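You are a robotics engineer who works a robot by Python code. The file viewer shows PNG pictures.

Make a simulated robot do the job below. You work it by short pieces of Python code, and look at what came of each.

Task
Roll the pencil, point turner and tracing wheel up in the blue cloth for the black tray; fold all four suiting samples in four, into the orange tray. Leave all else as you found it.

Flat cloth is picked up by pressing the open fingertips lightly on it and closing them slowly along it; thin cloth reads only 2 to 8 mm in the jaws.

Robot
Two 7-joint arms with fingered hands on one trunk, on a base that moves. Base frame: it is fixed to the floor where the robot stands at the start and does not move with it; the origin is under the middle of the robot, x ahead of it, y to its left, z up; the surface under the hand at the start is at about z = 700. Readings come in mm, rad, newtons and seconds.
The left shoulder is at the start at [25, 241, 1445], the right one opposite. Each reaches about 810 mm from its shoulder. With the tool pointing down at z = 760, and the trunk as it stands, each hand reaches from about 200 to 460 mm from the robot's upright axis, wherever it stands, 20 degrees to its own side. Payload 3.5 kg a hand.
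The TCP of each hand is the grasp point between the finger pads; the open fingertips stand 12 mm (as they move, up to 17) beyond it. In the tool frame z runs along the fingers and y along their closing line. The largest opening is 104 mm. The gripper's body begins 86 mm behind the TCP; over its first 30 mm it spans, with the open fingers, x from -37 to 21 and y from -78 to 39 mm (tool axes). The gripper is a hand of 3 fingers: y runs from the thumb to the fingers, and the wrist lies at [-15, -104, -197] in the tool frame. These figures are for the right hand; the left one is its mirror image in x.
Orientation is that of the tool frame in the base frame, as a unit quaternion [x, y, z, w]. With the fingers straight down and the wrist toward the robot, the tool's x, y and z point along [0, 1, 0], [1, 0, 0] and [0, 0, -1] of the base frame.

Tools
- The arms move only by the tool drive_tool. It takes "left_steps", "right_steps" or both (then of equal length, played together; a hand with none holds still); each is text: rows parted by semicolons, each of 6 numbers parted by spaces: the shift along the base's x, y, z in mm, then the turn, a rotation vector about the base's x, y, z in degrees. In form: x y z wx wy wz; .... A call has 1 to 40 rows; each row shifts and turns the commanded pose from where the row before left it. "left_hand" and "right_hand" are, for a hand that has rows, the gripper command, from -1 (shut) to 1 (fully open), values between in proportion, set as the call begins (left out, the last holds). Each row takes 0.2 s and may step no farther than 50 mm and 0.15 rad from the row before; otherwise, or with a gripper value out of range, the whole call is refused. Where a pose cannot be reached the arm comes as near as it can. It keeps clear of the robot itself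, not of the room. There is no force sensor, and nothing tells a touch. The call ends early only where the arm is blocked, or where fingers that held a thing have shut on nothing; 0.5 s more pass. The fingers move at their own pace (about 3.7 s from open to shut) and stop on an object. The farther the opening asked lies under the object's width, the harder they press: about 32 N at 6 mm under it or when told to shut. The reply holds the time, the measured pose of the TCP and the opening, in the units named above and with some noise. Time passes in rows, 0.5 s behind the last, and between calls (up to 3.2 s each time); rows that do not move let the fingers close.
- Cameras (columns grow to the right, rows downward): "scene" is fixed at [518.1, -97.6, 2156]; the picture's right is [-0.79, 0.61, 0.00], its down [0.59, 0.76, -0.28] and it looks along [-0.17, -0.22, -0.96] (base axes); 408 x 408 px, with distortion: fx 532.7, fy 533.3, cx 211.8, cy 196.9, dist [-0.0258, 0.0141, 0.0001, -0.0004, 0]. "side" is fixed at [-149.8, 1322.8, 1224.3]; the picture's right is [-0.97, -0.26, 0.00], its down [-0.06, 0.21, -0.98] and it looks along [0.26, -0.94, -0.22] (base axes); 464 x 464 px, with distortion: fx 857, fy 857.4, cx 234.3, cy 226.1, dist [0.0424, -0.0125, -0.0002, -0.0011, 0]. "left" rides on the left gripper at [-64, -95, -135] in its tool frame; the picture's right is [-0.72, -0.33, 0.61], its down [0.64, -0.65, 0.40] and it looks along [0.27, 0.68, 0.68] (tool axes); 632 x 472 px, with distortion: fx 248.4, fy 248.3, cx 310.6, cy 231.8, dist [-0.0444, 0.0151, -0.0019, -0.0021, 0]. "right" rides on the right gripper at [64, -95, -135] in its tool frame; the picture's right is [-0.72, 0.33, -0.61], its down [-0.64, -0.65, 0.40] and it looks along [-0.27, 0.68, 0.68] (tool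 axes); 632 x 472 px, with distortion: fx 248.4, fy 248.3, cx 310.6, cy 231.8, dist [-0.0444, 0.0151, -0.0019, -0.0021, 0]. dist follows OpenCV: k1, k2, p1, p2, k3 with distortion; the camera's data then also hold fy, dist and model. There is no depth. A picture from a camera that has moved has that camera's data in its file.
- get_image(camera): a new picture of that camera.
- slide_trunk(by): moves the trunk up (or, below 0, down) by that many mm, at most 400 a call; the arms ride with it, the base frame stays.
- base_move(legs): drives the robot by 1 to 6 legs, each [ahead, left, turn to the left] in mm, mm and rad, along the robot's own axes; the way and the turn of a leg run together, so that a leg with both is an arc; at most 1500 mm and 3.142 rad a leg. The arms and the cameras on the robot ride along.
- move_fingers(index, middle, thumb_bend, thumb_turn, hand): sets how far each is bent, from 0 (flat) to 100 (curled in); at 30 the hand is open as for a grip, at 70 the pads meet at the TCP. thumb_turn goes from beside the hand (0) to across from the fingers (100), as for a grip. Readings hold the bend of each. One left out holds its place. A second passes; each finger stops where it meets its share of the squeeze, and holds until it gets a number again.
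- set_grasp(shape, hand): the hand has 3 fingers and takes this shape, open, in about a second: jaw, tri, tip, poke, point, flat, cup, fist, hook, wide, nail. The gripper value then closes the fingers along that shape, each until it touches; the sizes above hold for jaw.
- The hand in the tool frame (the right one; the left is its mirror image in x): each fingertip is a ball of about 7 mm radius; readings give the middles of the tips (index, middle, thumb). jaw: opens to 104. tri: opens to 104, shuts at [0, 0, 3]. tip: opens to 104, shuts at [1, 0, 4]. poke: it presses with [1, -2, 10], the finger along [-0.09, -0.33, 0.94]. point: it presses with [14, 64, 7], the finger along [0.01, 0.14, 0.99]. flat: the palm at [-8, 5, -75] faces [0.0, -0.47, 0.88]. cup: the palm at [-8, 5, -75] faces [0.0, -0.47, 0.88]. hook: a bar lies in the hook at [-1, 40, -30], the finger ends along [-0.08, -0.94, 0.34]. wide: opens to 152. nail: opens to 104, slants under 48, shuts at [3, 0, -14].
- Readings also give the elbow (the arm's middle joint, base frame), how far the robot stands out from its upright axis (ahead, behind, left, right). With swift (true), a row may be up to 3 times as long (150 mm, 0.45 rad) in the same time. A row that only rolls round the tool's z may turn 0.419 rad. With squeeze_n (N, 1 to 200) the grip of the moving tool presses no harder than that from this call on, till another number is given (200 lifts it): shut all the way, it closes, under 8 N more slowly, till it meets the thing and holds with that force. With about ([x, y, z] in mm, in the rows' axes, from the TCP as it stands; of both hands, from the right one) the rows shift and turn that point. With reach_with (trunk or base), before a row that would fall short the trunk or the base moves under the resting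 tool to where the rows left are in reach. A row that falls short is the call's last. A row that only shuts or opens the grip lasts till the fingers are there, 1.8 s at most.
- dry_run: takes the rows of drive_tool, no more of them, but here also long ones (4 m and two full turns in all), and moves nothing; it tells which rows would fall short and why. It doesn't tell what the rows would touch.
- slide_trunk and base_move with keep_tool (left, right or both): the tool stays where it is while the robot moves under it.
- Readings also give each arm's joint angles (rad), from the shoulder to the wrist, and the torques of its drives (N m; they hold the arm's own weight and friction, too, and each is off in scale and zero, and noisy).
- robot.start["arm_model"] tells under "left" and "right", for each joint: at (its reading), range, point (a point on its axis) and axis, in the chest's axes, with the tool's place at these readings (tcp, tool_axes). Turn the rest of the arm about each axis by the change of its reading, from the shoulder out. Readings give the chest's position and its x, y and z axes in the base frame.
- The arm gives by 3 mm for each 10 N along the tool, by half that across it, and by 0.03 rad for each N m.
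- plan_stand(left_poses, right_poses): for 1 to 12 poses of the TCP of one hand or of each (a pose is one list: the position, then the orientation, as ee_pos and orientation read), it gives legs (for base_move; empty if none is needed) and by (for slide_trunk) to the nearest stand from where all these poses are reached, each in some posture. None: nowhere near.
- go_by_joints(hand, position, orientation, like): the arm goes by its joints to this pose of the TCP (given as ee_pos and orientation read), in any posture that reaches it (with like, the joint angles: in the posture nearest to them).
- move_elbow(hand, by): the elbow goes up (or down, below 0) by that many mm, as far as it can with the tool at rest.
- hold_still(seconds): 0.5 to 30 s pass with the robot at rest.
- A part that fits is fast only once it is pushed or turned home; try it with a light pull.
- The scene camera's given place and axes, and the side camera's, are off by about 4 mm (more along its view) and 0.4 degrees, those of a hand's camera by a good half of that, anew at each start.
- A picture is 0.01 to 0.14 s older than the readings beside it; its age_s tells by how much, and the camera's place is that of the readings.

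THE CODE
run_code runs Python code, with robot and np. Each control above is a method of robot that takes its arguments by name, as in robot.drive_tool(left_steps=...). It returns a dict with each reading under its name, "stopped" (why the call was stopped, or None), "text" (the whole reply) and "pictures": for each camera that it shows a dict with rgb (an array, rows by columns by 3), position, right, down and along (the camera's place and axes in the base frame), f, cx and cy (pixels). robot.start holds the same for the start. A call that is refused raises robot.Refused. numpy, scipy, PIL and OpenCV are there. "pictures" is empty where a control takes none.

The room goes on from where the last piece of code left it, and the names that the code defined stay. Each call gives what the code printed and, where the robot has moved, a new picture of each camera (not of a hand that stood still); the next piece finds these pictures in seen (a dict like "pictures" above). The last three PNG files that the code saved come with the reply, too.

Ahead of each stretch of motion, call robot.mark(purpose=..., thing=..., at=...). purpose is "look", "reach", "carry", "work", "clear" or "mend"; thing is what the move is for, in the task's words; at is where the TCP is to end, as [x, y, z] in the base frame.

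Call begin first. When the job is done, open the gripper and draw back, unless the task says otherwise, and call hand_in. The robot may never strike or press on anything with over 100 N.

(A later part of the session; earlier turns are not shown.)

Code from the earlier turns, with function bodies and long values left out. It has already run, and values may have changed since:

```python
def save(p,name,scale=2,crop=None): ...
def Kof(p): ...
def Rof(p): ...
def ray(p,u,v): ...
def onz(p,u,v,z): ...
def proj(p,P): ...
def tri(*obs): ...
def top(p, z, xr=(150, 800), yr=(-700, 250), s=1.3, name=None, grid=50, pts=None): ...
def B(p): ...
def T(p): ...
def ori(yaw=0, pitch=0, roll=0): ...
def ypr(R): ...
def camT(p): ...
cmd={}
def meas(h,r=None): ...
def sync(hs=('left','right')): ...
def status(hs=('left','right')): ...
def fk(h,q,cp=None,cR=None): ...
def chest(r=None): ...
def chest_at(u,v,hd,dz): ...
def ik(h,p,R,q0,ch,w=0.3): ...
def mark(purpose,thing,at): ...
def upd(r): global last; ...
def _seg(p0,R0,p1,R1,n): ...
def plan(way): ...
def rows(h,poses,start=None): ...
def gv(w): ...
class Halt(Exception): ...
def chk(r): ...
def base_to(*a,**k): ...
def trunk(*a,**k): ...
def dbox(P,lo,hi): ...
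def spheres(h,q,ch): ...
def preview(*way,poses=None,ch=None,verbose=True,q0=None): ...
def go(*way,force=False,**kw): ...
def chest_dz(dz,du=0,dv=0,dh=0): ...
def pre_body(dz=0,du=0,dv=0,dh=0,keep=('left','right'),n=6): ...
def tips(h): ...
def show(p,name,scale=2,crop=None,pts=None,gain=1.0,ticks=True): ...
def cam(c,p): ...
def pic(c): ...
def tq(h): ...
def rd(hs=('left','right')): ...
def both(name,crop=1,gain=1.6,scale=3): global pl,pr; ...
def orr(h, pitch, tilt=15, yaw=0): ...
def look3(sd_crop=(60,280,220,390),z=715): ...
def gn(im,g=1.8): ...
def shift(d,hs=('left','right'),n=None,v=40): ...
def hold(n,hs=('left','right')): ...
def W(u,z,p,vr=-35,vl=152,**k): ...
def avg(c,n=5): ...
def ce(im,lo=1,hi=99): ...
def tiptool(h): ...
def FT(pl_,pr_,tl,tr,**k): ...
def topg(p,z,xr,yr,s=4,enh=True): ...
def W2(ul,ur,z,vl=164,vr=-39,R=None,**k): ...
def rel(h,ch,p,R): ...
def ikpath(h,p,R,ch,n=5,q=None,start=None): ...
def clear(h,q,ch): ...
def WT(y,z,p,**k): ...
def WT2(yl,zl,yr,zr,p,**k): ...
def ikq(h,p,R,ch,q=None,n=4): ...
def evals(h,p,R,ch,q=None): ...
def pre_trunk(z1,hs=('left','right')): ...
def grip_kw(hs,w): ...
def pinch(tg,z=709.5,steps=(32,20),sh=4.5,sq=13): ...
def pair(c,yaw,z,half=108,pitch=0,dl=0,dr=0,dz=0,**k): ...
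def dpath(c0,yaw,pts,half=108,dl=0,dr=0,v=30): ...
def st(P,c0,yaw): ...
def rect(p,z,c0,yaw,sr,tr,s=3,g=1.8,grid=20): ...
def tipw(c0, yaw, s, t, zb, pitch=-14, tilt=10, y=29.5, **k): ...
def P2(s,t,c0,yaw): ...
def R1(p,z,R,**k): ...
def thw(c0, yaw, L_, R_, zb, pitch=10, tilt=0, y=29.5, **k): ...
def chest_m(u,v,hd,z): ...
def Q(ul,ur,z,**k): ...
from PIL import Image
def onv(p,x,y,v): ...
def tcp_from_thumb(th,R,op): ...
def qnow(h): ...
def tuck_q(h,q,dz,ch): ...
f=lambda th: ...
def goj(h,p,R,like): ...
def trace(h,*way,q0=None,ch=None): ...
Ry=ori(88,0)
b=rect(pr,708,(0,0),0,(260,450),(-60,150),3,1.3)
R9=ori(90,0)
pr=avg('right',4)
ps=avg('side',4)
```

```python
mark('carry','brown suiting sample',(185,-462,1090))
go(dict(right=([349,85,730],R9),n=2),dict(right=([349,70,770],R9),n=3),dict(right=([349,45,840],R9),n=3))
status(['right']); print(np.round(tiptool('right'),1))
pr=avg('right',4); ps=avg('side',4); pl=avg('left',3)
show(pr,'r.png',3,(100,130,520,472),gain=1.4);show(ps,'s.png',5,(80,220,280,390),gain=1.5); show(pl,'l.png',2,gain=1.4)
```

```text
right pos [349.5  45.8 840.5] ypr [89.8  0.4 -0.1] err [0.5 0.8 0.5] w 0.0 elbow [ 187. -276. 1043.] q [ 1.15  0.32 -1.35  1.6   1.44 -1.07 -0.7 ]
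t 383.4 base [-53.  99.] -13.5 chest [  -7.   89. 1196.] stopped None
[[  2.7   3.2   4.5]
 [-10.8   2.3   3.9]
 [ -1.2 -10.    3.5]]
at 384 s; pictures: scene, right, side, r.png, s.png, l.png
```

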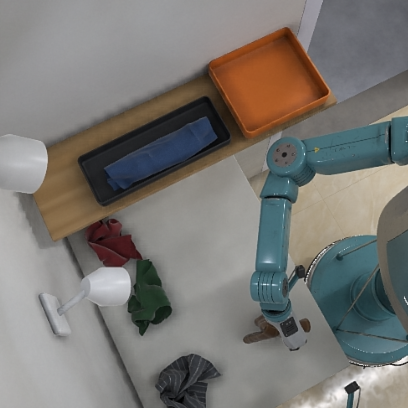

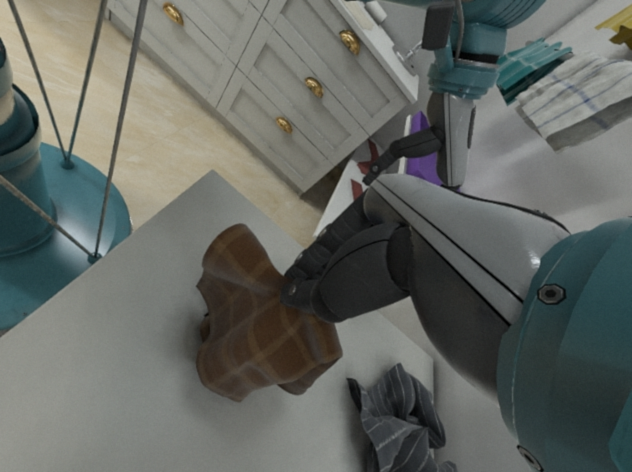

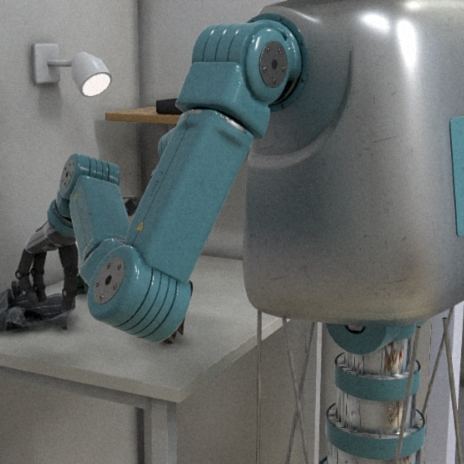

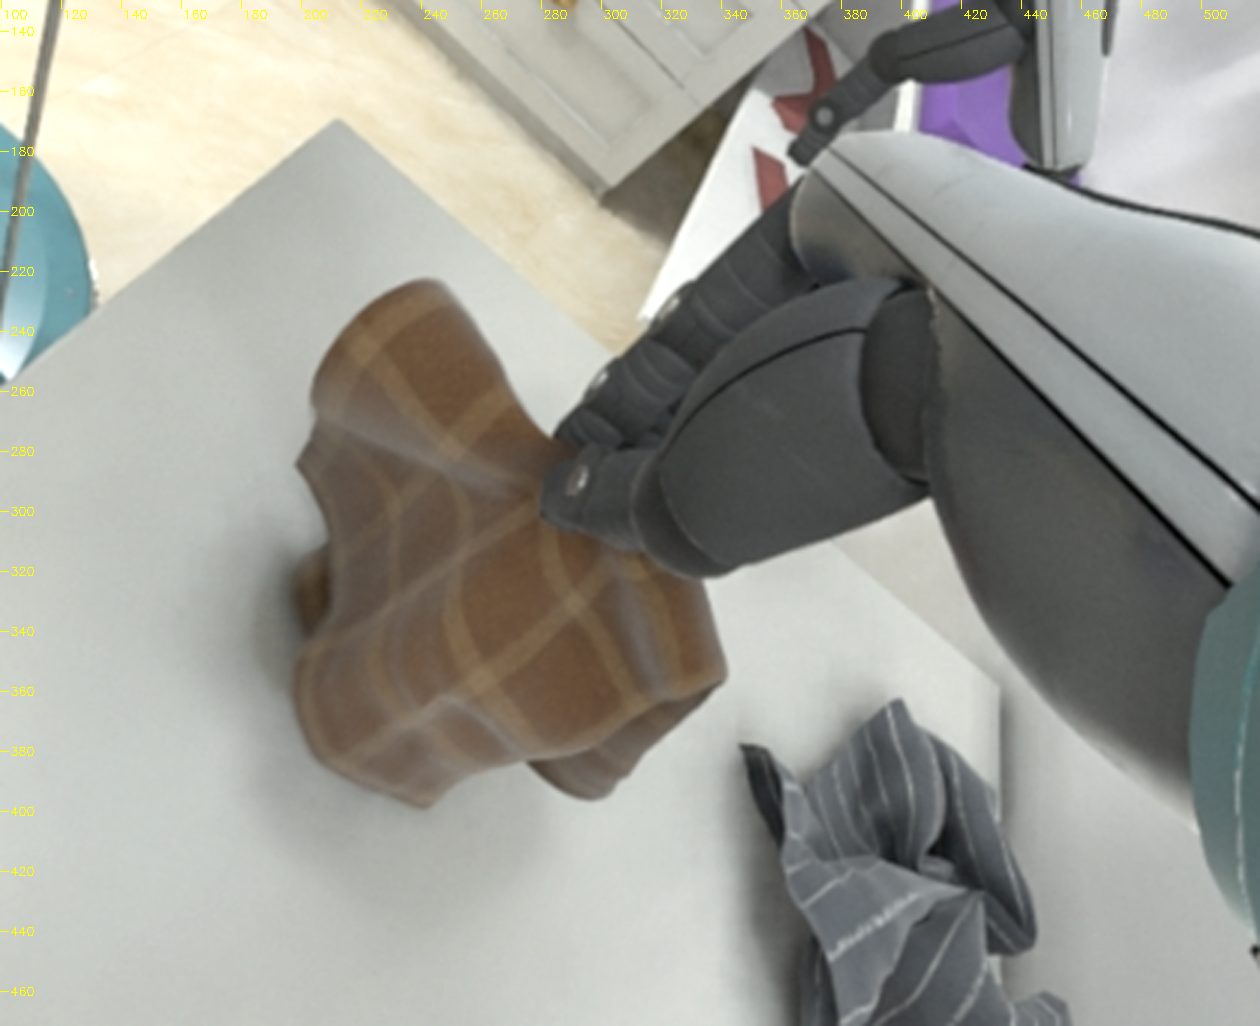

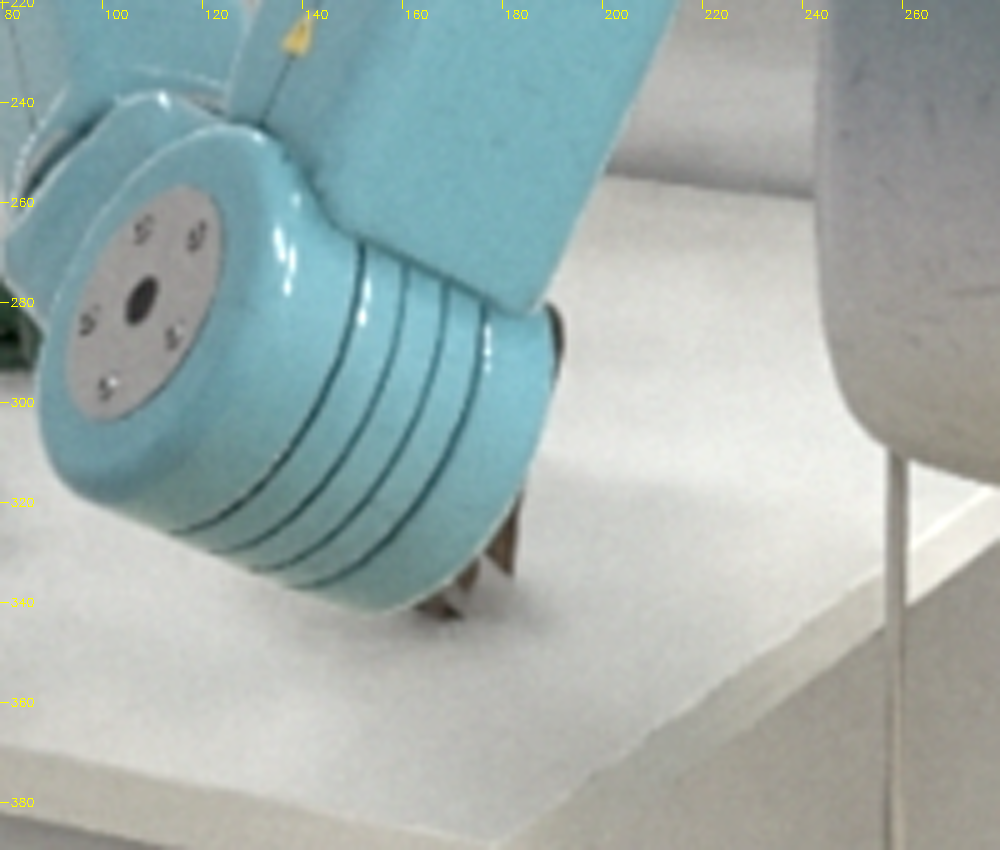

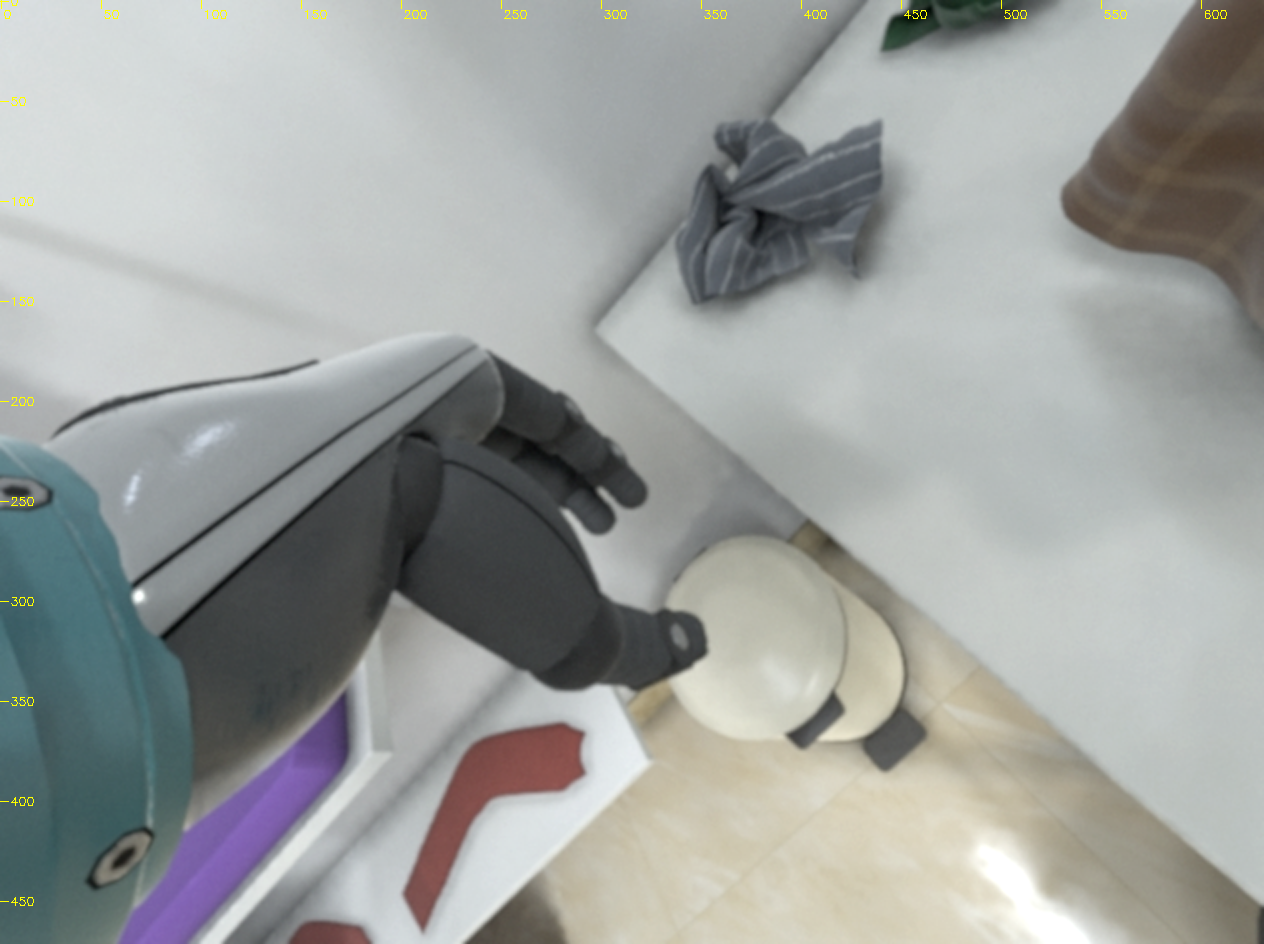

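```python
pc=avg('scene',8); pr=avg('right',6)
show(pc,'c.png',9,(225,280,335,370),gain=1.6)
show(pr,'r.png',5,(180,205,360,410),gain=1.9)
print(np.round(onz(pc,245,340,780)),np.round(onz(pc,308,322,830)),np.round(onz(pc,258,320,720)))
print(np.round(onz(ps,172,343,701)),np.round(onz(ps,181,335,701)))
```

```text
[441.  12. 780.] [288.  45. 830.] [383. -16. 720.]
[332.  36. 701.] [338.  -7. 701.]
at 384 s; pictures: c.png, r.png
```

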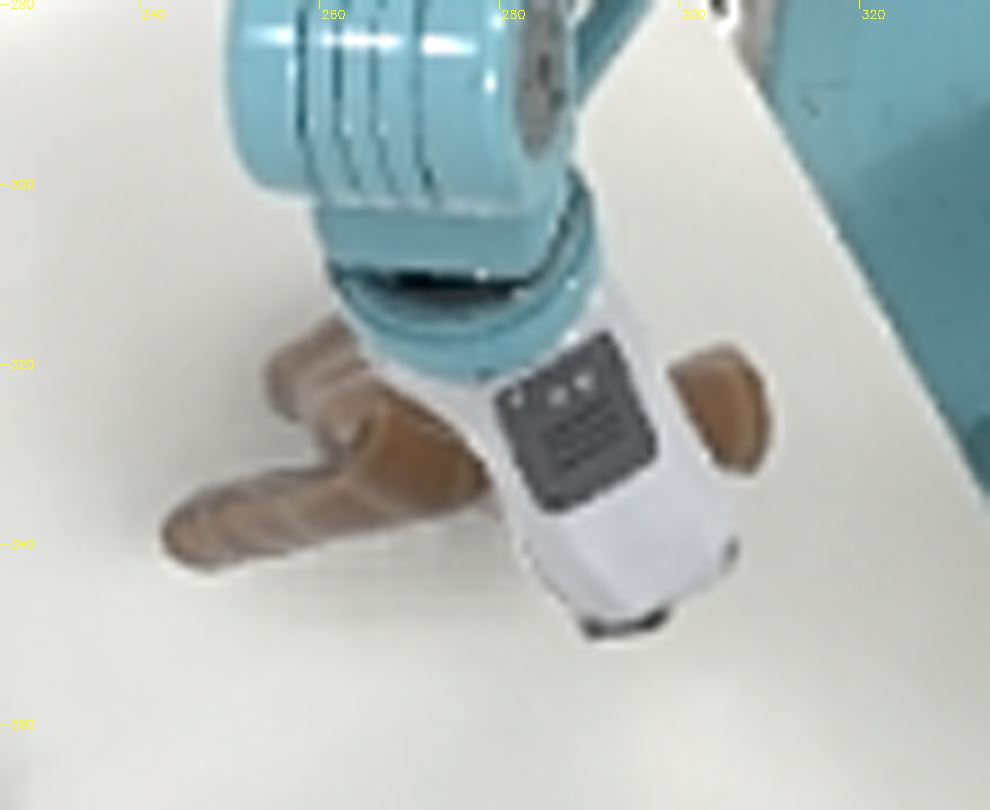

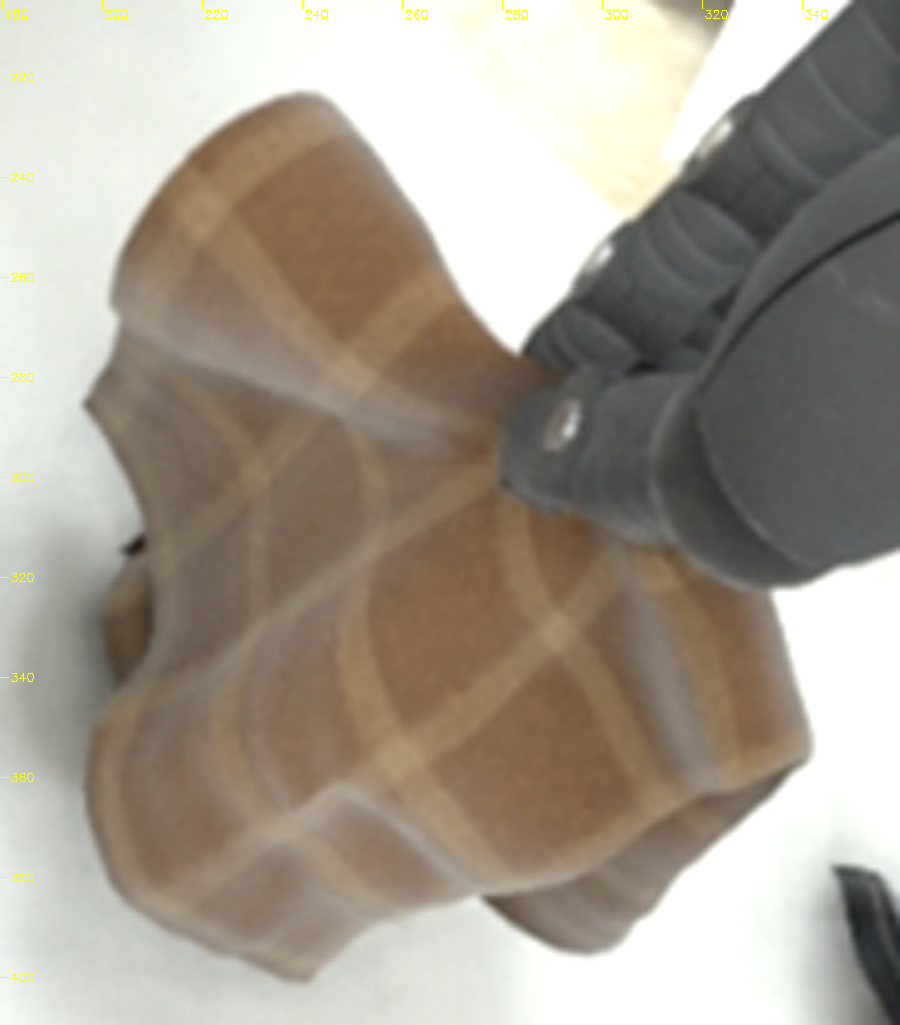

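```python
ps=avg('side',10); show(ps,'s.png',14,(145,270,205,355),gain=1.6)
for a in [(197,285),(204,315),(239,400),(297,395),(341,354),(240,223)]:
    for b in [(172,343),(181,335),(165,343),(191,287)]:
        X,e=tri((pr,*a),(ps,*b))
        if e[0]<4: print(a,b,X,e, np.linalg.norm(X-np.array([349,45,836])).round())
for a,b in [((297,395),(243,340)),((341,354),(264,330)),((239,400),(255,322)),((240,223),(309,327))]:
    print(a,b,tri((pr,*a),(pc,*b)))
print(tri((pl,531,100),(pc,243,340)))
```

```text
(197, 285) (181, 335) [308.6  46.7 723. ] [0.7, 0.7] 120.0
(197, 285) (191, 287) [302.5  17.3 801.8] [0.5, 0.5] 64.0
(204, 315) (172, 343) [334.7  33.7 700.1] [1.1, 1.1] 137.0
(204, 315) (191, 287) [314.8   3.1 797.6] [3.6, 3.6] 66.0
(297, 395) (243, 340) (array([444.5,   7.7, 746.3]), [2.6, 2.6])
(341, 354) (264, 330) (array([394.4,  12.6, 851.9]), [0.7, 0.7])
(239, 400) (255, 322) (array([394.7, -17.5, 738.3]), [2.3, 2.3])
(240, 223) (309, 327) (array([294.8,  55.5, 835.7]), [1.7, 1.7])
(array([445.5,  12. , 737.8]), [2.8, 2.8])
at 384 s; pictures: s.png
```

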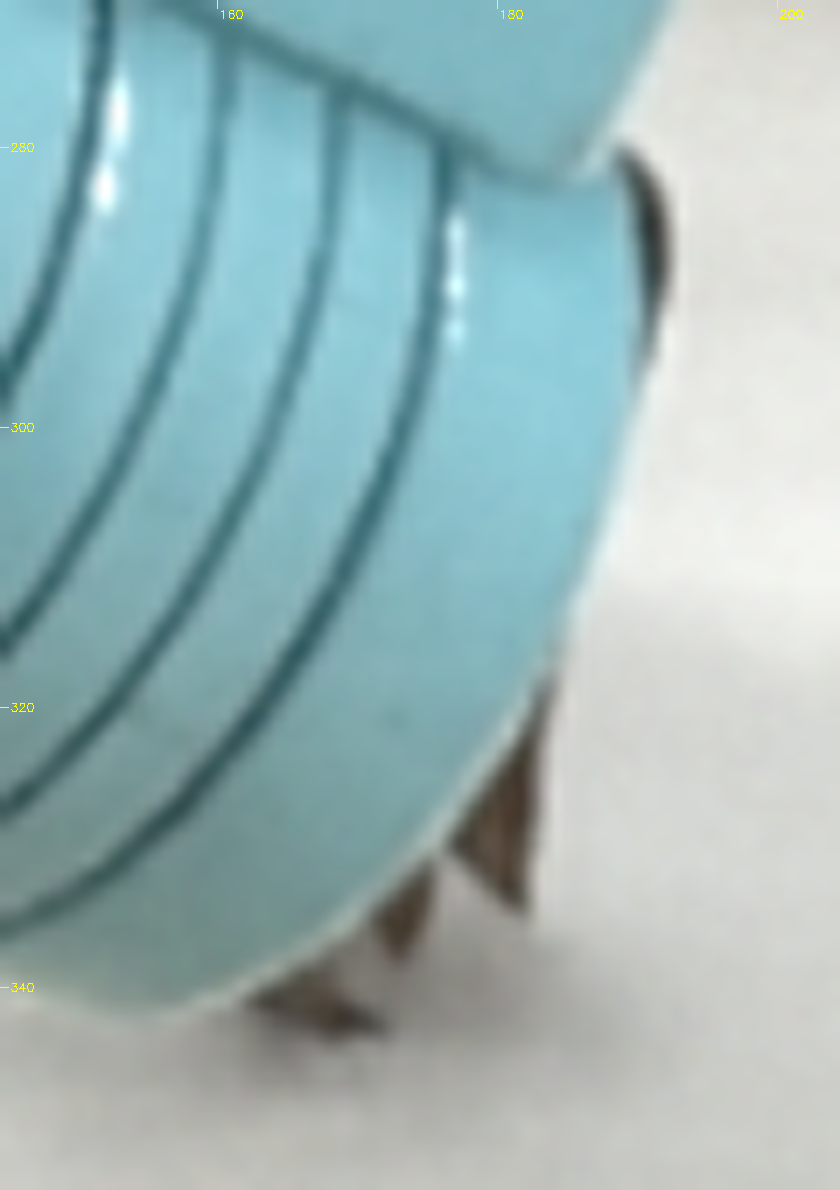

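```python
show(pc,'c.png',6,(195,15,345,150),gain=1.2)
ch1=chest_m(-53,99,-13.5,1480); print(ch1)
q=trace('right',dict(right=([335,55,890],ori(15,0)),v=25))
```

```text
(array([ -48.27161294,   97.8648147 , 1480.        ]), array([[ 0.97236992,  0.23344536,  0.        ],
       [-0.23344536,  0.97236992, -0.        ],
       [-0.        ,  0.        ,  1.        ]]))
[348.  46. 845.] [ 180. -282. 1039.] (-2, 'shelf', 5) [ 1.13  0.35 -1.34  1.67  1.34 -1.06 -0.52]
[346.  47. 849.] [ 174. -286. 1034.] (-6, 'shelf', 5) [ 1.1   0.37 -1.32  1.74  1.22 -1.05 -0.34]
[345.  48. 854.] [ 167. -287. 1026.] (-5, 'shelf', 5) [ 1.06  0.37 -1.28  1.81  1.1  -1.08 -0.17]
[344.  49. 858.] [ 160. -285. 1015.] (0, 'shelf', 5) [ 1.02  0.37 -1.24  1.87  0.97 -1.13 -0.01]
[343.  50. 863.] [ 153. -279. 1003.] (10, 'shelf', 5) [ 0.96  0.36 -1.19  1.92  0.84 -1.2   0.13]
[341.  50. 867.] [ 145. -269.  990.] (25, 'shelf', 5) [ 0.9   0.33 -1.14  1.97  0.72 -1.28  0.25]
[340.  51. 872.] [ 138. -258.  977.] (42, 'shelf', 5) [ 0.84  0.29 -1.1   2.01  0.6  -1.37  0.35]
[339.  52. 876.] [ 133. -245.  967.] (58, 'shelf', 5) [ 0.8   0.25 -1.08  2.04  0.49 -1.46  0.45]
[338.  53. 881.] [ 130. -231.  959.] (74, 'shelf', 5) [ 0.76  0.21 -1.06  2.06  0.39 -1.55  0.55]
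[336.  54. 885.] [ 128. -217.  953.] (89, 'shelf', 5) [ 0.74  0.17 -1.06  2.08  0.29 -1.63  0.64]
[335.  55. 890.] [ 128. -204.  950.] (101, 'shelf', 5) [ 0.73  0.13 -1.07  2.09  0.2  -1.71  0.73]
at 384 s; pictures: c.png
```

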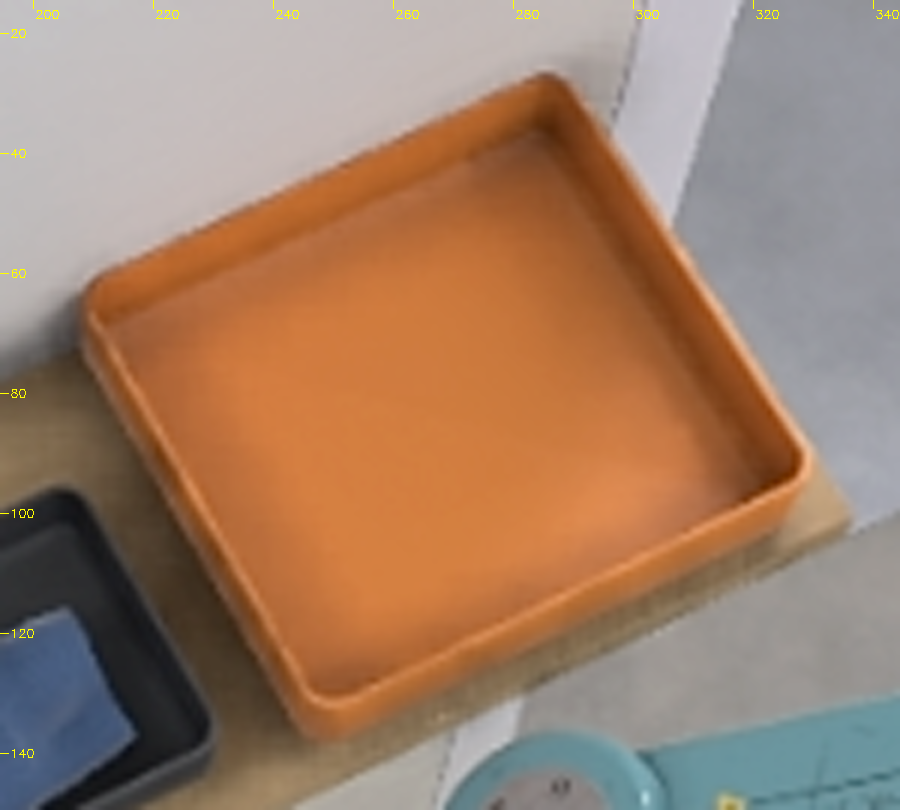

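```python
for xy in [(207,63),(287,24.5),(330,94),(247,133.5)]: print(np.round(onz(pc,*xy,1100)),end=' ')
print()
way=[dict(right=([348,85,850],ori(70,0)),v=25),dict(right=([335,70,900],ori(10,0)),v=25)]
q=trace('right',*way)
go(*way,force=True)
status(); print(pre_trunk(1480))
```

```text
[ 254. -555. 1100.] [  46. -559. 1100.] [  49. -363. 1100.] [ 255. -365. 1100.] 
[349.  58. 843.] [ 187. -273. 1041.] (7, 'shelf', 5) [ 1.15  0.32 -1.37  1.65  1.34 -1.04 -0.5 ]
[348.  72. 847.] [ 187. -269. 1038.] (12, 'shelf', 5) [ 1.14  0.3  -1.37  1.7   1.21 -1.02 -0.3 ]
[348.  85. 850.] [ 187. -260. 1032.] (20, 'shelf', 5) [ 1.11  0.27 -1.36  1.74  1.07 -1.04 -0.1 ]
[347.  83. 856.] [ 179. -261. 1022.] (21, 'shelf', 5) [ 1.07  0.28 -1.32  1.8   0.95 -1.1   0.05]
[345.  82. 861.] [ 171. -258. 1010.] (27, 'shelf', 5) [ 1.01  0.27 -1.27  1.86  0.83 -1.17  0.19]
[344.  80. 867.] [ 165. -253. 1000.] (35, 'shelf', 5) [ 0.97  0.26 -1.23  1.91  0.72 -1.25  0.31]
[342.  78. 872.] [ 160. -246.  992.] (44, 'shelf', 5) [ 0.93  0.24 -1.21  1.95  0.61 -1.33  0.43]
[341.  77. 878.] [ 157. -239.  985.] (53, 'shelf', 5) [ 0.9   0.22 -1.19  1.99  0.52 -1.42  0.55]
[339.  75. 883.] [ 156. -232.  981.] (62, 'shelf', 5) [ 0.89  0.2  -1.19  2.02  0.44 -1.5   0.66]
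[338.  73. 889.] [ 157. -224.  980.] (70, 'shelf', 5) [ 0.88  0.17 -1.19  2.04  0.37 -1.59  0.77]
[336.  72. 894.] [ 161. -217.  981.] (75, 'shelf', 5) [ 0.9   0.15 -1.21  2.05  0.32 -1.67  0.89]
[335.  70. 900.] [ 169. -212.  987.] (78, 'shelf', 5) [ 0.93  0.13 -1.25  2.06  0.29 -1.75  1.02]
left pos [419.8 250.3 829.7] ypr [-10.    0.1  -0.2] err [ 0.4 -0.2 -0.2] w 44.3 elbow [128. 466. 934.] q [ 0.12  0.57 -0.25  2.25  0.23 -1.46  0.59]
right pos [335.8  70.4 900.6] ypr [ 9.9  0.4 -0.1] err [0.8 0.4 0.6] w 0.0 elbow [ 181. -220. 1000.] q [ 1.    0.14 -1.3   2.06  0.34 -1.73  1.09]
t 386.7 base [-53.  99.] -13.5 chest [  -7.   89. 1195.] stopped None
left (1242, (240, 'table', 14), [124.0, 462.0, 981.0]) (1480, (298, 'wall', 14), [116.0, 452.0, 1219.0])
right (1242, (60, 'shelf', 5), [172.0, -220.0, 1053.0]) (1480, (177, 'otray', 5), [150.0, -218.0, 1306.0])
None
at 387 s; pictures: scene, right, side
```

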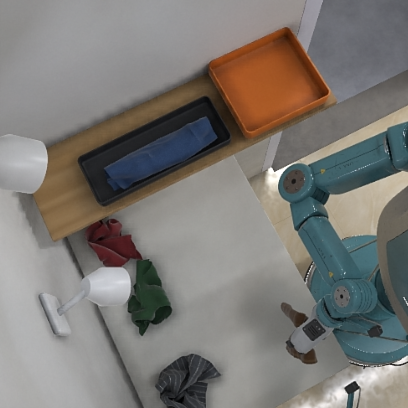

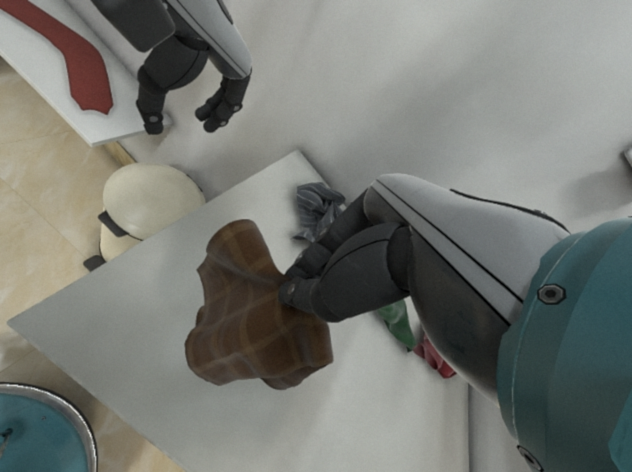

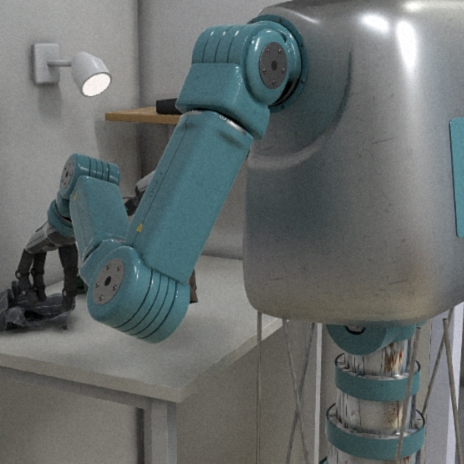

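```python
def trace2(h,poses,q,ch,step=1,verbose=True):
    worst=(999,); 
    for i,(p,R) in enumerate(poses):
        r=ik(h,p,R,q,ch); q=r[0]; c=clear(h,q,ch); pts=fk(h,q,*ch)[2]
        if verbose and (i%step==0 or i==len(poses)-1): print(np.round(p),'el',np.round(pts[3]),c,np.round(q,2),'e',round(float(r[1]),1))
    return q
def poses_from(h,p0,R0,way):
    old=cmd[h]; cmd[h]=(np.array(p0,float),R0)
    try: out=plan(way)[h]
    finally: cmd[h]=old
    return out
for zc in (1480,):
  ch1=chest_m(-53,99,-13.5,zc)
  q=ik('right',np.array([335,70,900+zc-1195.]),ori(10,0),qnow('right'),ch1)[0]
  for yaw in (0,-90):
    print('yaw',yaw)
    if yaw==0: lay=[(90,-460,1255,0),(90,-460,1190,0),(125,-460,1150,-10),(165,-460,1110,-20),(195,-460,1088,-26)]
    else: lay=[(151,-400,1255,0),(151,-400,1190,0),(151,-435,1150,-10),(151,-475,1110,-20),(151,-500,1088,-26)]
    way=[dict(right=([270,-250,1255],ori(yaw/2,0)),v=45)]+[dict(right=([u,v,z],ori(yaw,p)),v=40) for u,v,z,p in lay]
    trace2('right',poses_from('right',[335,70,900+zc-1195.],ori(10,0),way),q,ch1,2)
```

```text
yaw 0
[ 327.   30. 1194.] el [ 136. -251. 1305.] (159, 'otray', 5) [ 0.91  0.28 -1.24  2.04  0.44 -1.64  1.04] e 0.0
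[ 311.  -50. 1211.] el [  94. -308. 1302.] (136, 'otray', 5) [ 0.82  0.49 -1.06  2.22  0.51 -1.67  0.94] e 0.0
[ 294. -130. 1229.] el [  40. -352. 1302.] (128, 'rwall', 5) [ 0.68  0.69 -0.79  2.33  0.62 -1.66  0.8 ] e 0.0
[ 278. -210. 1246.] el [ -17. -384. 1313.] (96, 'rwall', 5) [ 0.51  0.86 -0.46  2.36  0.78 -1.6   0.65] e 0.0
[ 244. -280. 1255.] el [ -87. -403. 1328.] (77, 'rwall', 5) [ 0.2   1.01 -0.06  2.36  0.95 -1.5   0.48] e 0.0
[ 193. -340. 1255.] el [-155. -386. 1317.] (94, 'rwall', 5) [-0.22  0.96  0.48  2.35  1.1  -1.48  0.21] e 0.0
[ 141. -400. 1255.] el [-202. -366. 1315.] (80, 'rwall', 11) [-0.46  0.88  0.84  2.25  1.26 -1.48 -0.08] e 0.0
[  90. -460. 1255.] el [-210. -348. 1297.] (20, 'rwall', 11) [-0.45  0.78  1.04  2.08  1.33 -1.62 -0.37] e 0.0
[  90. -460. 1190.] el [-212. -316. 1269.] (20, 'rwall', 11) [-0.45  0.65  0.94  2.04  1.22 -1.52 -0.51] e 0.0
[ 125. -460. 1150.] el [-181. -350. 1283.] (20, 'rwall', 11) [-0.34  0.79  0.63  1.91  1.08 -1.49 -0.38] e 0.0
[ 165. -460. 1110.] el [-123. -373. 1290.] (20, 'rwall', 11) [-0.06  0.87  0.25  1.7   0.97 -1.5  -0.29] e 0.0
[ 195. -460. 1088.] el [ -70. -370. 1283.] (20, 'rwall', 11) [ 0.19  0.81  0.04  1.5   0.86 -1.56 -0.31] e 0.0
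yaw -90
[ 327.   30. 1194.] el [ 150. -252. 1325.] (176, 'otray', 5) [ 1.    0.27 -1.33  2.03  0.47 -1.66  1.21] e 0.0
[ 311.  -50. 1211.] el [ 138. -315. 1371.] (165, 'rwall', 5) [ 1.15  0.49 -1.42  2.21  0.59 -1.73  1.5 ] e 0.0
[ 294. -130. 1229.] el [ 105. -365. 1407.] (115, 'rwall', 5) [ 1.26  0.71 -1.46  2.32  0.69 -1.77  1.68] e 0.0
[ 278. -210. 1246.] el [  56. -405. 1433.] (75, 'rwall', 5) [ 1.32  0.92 -1.44  2.36  0.78 -1.78  1.76] e 0.0
[ 253. -271. 1255.] el [  12. -426. 1450.] (54, 'rwall', 5) [ 1.37  1.09 -1.46  2.38  0.84 -1.81  1.86] e 0.0
[ 219. -314. 1255.] el [ -24. -437. 1464.] (43, 'rwall', 5) [ 1.45  1.22 -1.55  2.41  0.89 -1.84  2.01] e 0.0
[ 185. -357. 1255.] el [ -63. -443. 1473.] (37, 'rwall', 5) [ 1.5   1.36 -1.62  2.41  0.93 -1.86  2.1 ] e 0.0
[ 151. -400. 1255.] el [-101. -443. 1476.] (37, 'rwall', 5) [ 1.54  1.48 -1.65  2.37  0.96 -1.88  2.17] e 0.0
[ 151. -400. 1190.] el [ -90. -443. 1462.] (37, 'rwall', 5) [ 1.36  1.44 -1.72  2.32  0.8  -1.75  2.27] e 0.0
[ 151. -435. 1150.] el [-114. -442. 1464.] (38, 'rwall', 5) [ 1.32  1.51 -1.74  2.11  0.9  -1.43  2.08] e 0.0
[ 151. -475. 1110.] el [-112. -442. 1461.] (5, 'rwall', 14) [ 1.26  1.51 -1.75  1.81  1.1  -1.15  1.81] e 0.0
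[ 151. -500. 1088.] el [ -99. -442. 1454.] (-28, 'rwall', 14) [ 1.23  1.46 -1.77  1.58  1.3  -1.03  1.59] e 0.0
at 387 s; pictures: none, as the robot has not moved
```

```python
trunk(285); status()
way=[dict(right=([275,-220,1262],ori(0,0)),v=45),dict(right=([170,-370,1262],ori(-6,0)),v=45),dict(right=([105,-432,1255],ori(-6,0)),v=30)]
q=trace('right',*way)
```

```text
left pos [ 419.9  250.2 1113.3] ypr [-10.    0.   -0.2] err [0. 0. 0.] w 44.3 elbow [ 109.  440. 1212.] q [ 0.12  0.46 -0.24  2.08  0.22 -1.45  0.47]
right pos [ 335.5   70.4 1184.2] ypr [10.1  0.2 -0.1] err [0. 0. 0.] w 0.0 elbow [ 102. -170. 1247.] q [ 0.65  0.04 -1.01  1.92  0.17 -1.7   0.72]
t 391.5 base [-53.  99.] -13.5 chest [ -52.  100. 1481.] stopped None
[ 327.   29. 1195.] [  93. -200. 1245.] (144, 'otray', 5) [ 0.63  0.13 -0.95  2.04  0.22 -1.74  0.7 ]
[ 318.  -13. 1206.] [  81. -229. 1246.] (124, 'otray', 5) [ 0.62  0.23 -0.87  2.14  0.28 -1.78  0.68]
[ 310.  -54. 1218.] [  67. -256. 1248.] (108, 'otray', 5) [ 0.59  0.33 -0.77  2.23  0.35 -1.8   0.66]
[ 301.  -96. 1229.] [  50. -280. 1251.] (98, 'otray', 5) [ 0.56  0.41 -0.65  2.29  0.43 -1.82  0.62]
[ 292. -137. 1240.] [  32. -301. 1255.] (93, 'otray', 5) [ 0.52  0.49 -0.51  2.34  0.52 -1.83  0.56]
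[ 284. -179. 1251.] [  13. -319. 1259.] (93, 'otray', 5) [ 0.47  0.56 -0.36  2.36  0.61 -1.83  0.5 ]
[ 275. -220. 1262.] [  -4. -333. 1264.] (99, 'otray', 5) [ 0.43  0.62 -0.2   2.35  0.7  -1.83  0.43]
[ 254. -250. 1262.] [ -33. -340. 1261.] (104, 'otray', 5) [ 0.32  0.66 -0.04  2.38  0.75 -1.83  0.37]
[ 233. -280. 1262.] [ -60. -343. 1259.] (114, 'otray', 5) [ 0.21  0.68  0.13  2.4   0.82 -1.81  0.3 ]
[ 212. -310. 1262.] [ -86. -345. 1258.] (128, 'otray', 5) [ 0.11  0.7   0.3   2.39  0.88 -1.8   0.22]
[ 191. -340. 1262.] [-109. -344. 1258.] (136, 'rwall', 5) [ 0.02  0.7   0.46  2.37  0.94 -1.79  0.13]
[ 170. -370. 1262.] [-128. -341. 1259.] (121, 'rwall', 11) [-0.06  0.7   0.61  2.33  0.99 -1.78  0.04]
[ 154. -386. 1260.] [-133. -333. 1252.] (105, 'rwall', 11) [-0.08  0.66  0.71  2.31  1.01 -1.81 -0.05]
[ 138. -401. 1258.] [-140. -327. 1249.] (90, 'rwall', 11) [-0.11  0.64  0.79  2.29  1.04 -1.83 -0.13]
[ 121. -416. 1257.] [-153. -326. 1252.] (74, 'rwall', 11) [-0.16  0.64  0.87  2.25  1.08 -1.82 -0.19]
[ 105. -432. 1255.] [-161. -324. 1252.] (59, 'rwall', 11) [-0.18  0.63  0.95  2.21  1.11 -1.82 -0.26]
at 391 s; pictures: scene, right, left, side
```

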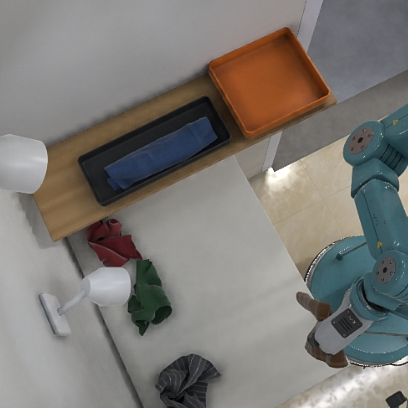

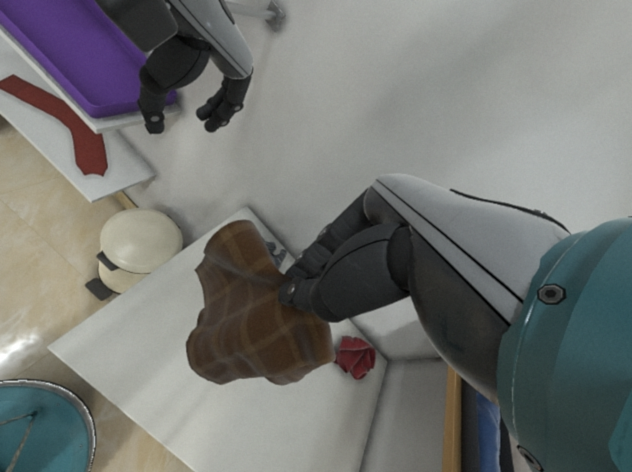

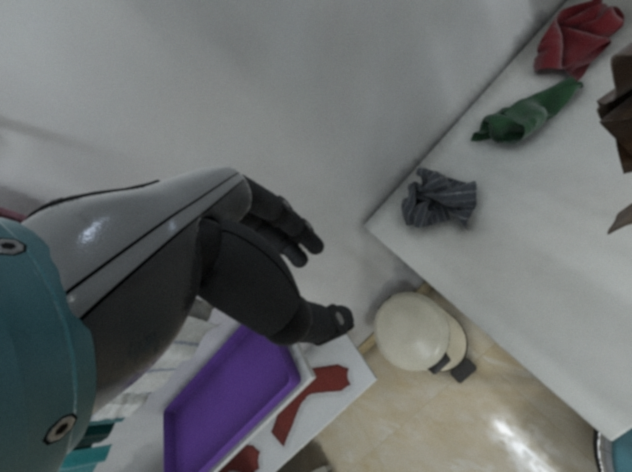

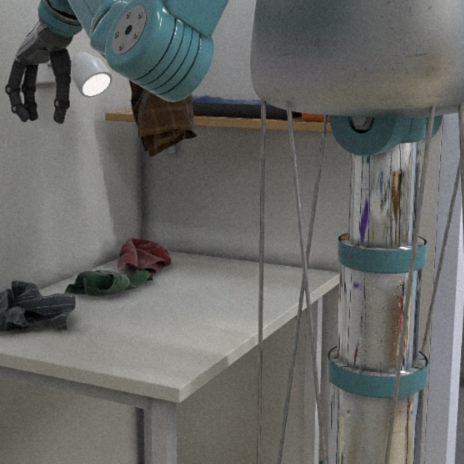

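```python
way=[dict(right=([275,-220,1268],ori(0,0)),v=45),dict(right=([180,-365,1268],ori(-6,0)),v=40),dict(right=([118,-430,1250],ori(-6,0)),v=25)]
go(*way); status(['right'])
pc=avg('scene',6); pr=avg('right',5); ps=avg('side',5)
show(pc,'c.png',5,(195,0,395,170),gain=1.3); show(pr,'r.png',2,gain=1.4)
```

```text
right pos [ 118.2 -429.5 1251.5] ypr [-6.1  0.  -0.2] err [0.2 0.5 1.5] w 0.0 elbow [-218. -353. 1311.] q [-0.5   0.84  0.93  2.21  1.23 -1.49 -0.1 ]
t 395.4 base [-53.  99.] -13.5 chest [ -51.  100. 1481.] stopped None
at 396 s; pictures: scene, right, side, c.png, r.png
```

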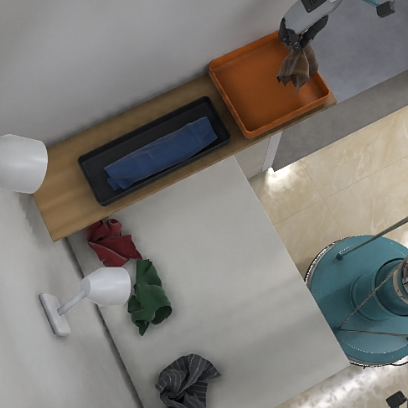

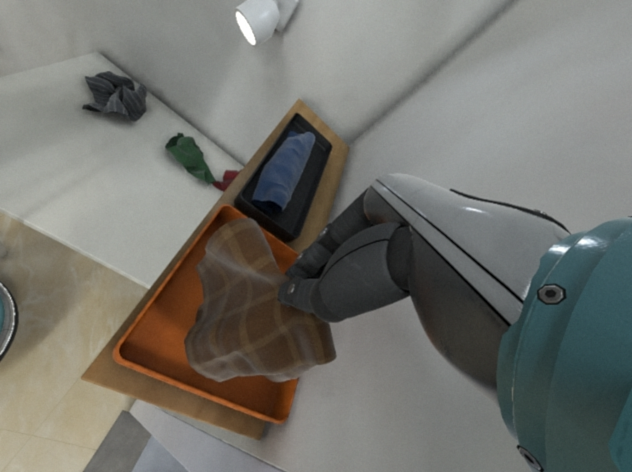

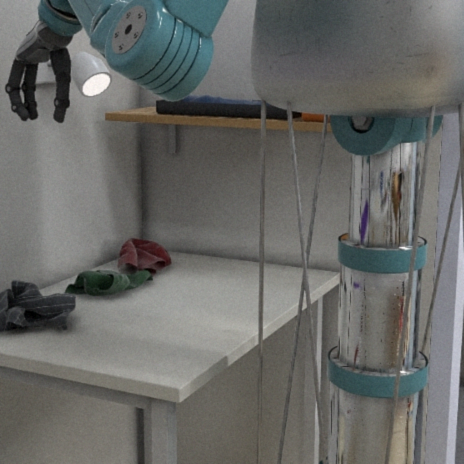

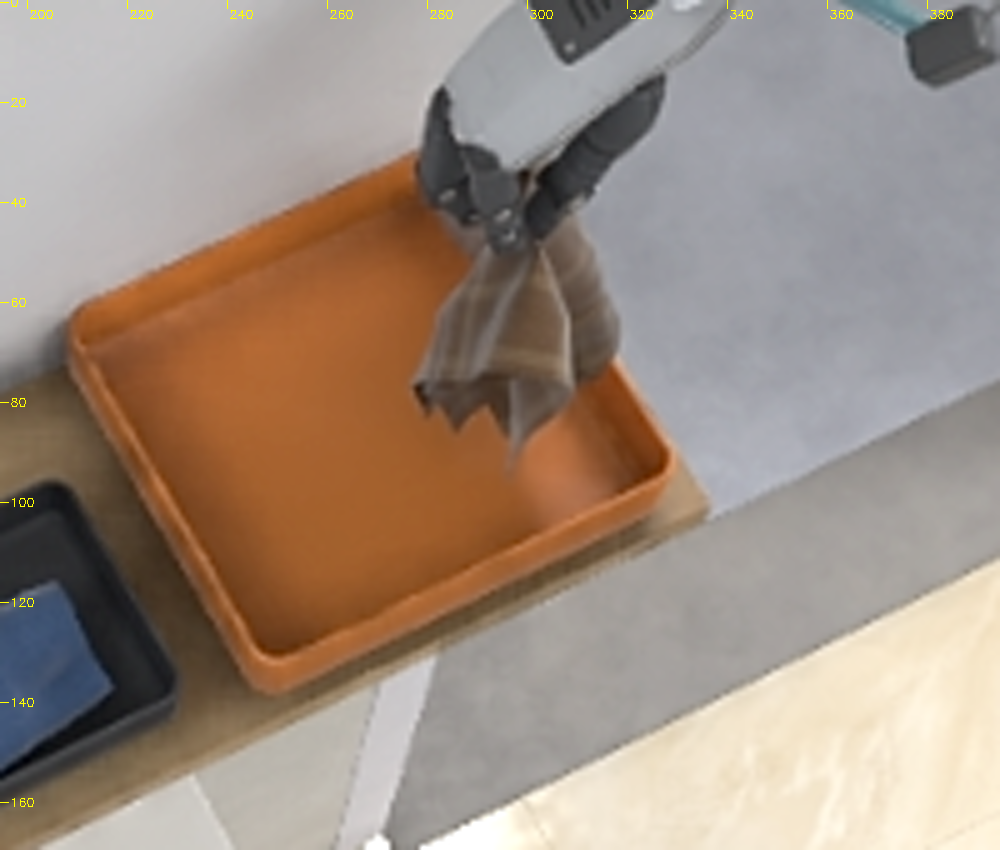

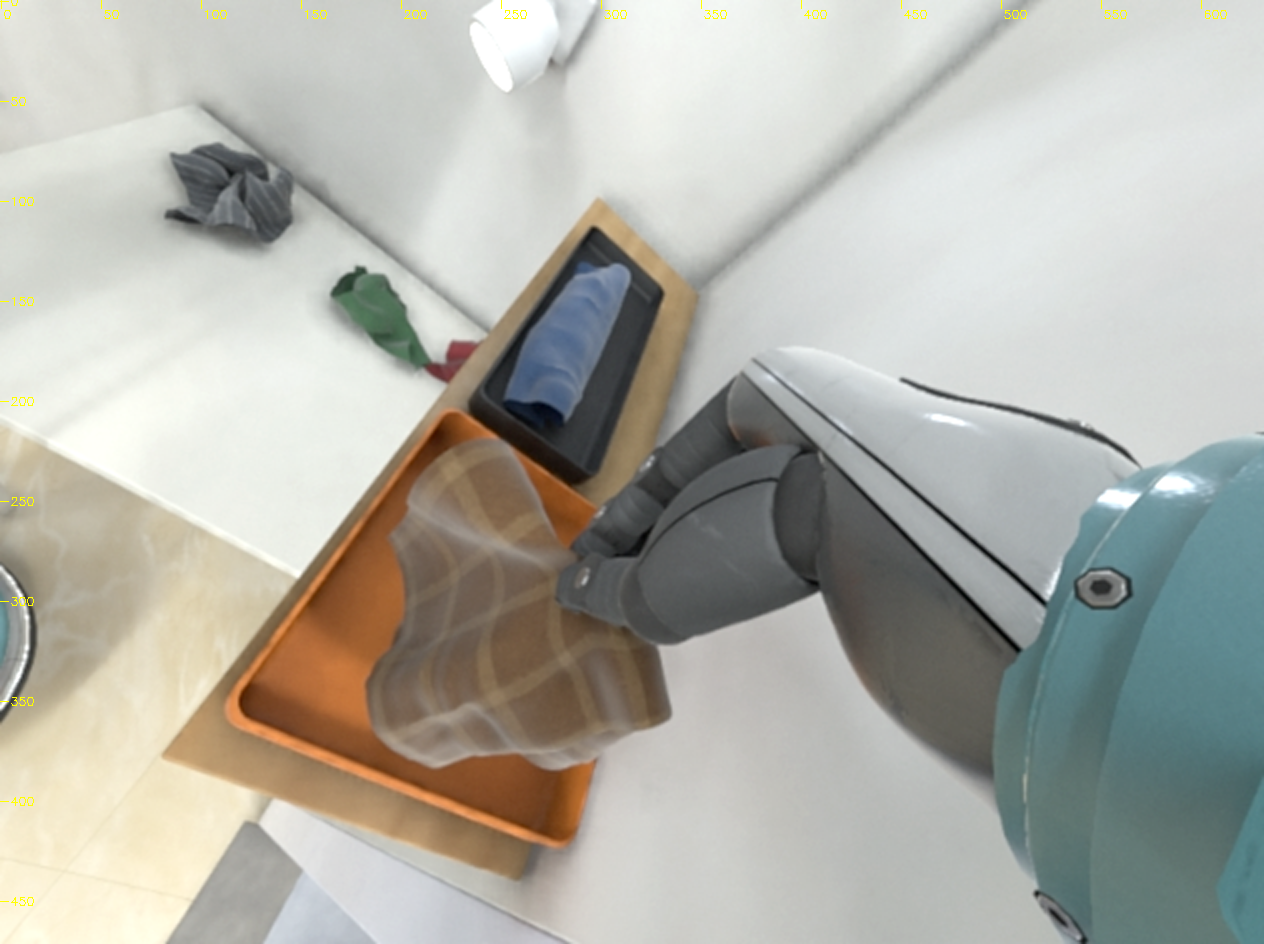

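```python
lay=[(92,-434,1225,-10),(88,-436,1200,-16),(115,-441,1172,-20),(150,-448,1132,-24)]
way=[dict(right=([u,v,z],ori(-6,p)),v=18) for u,v,z,p in lay]
go(*way); status(['right'])
pc=avg('scene',6); pr=avg('right',5)
show(pc,'c.png',6,(195,0,365,150),gain=1.3); show(pr,'r.png',3,(60,150,440,472),gain=1.4)
```

```text
right pos [ 150.3 -448.  1134.1] ypr [ -5.9 -24.   -0.1] err [ 0.3 -0.   2.1] w 0.0 elbow [-142. -412. 1362.] q [-0.13  1.17  0.09  1.78  1.16 -1.36  0.02]
t 398.9 base [-53.  99.] -13.5 chest [ -52.  100. 1481.] stopped None
at 399 s; pictures: scene, right, side, c.png, r.png
```

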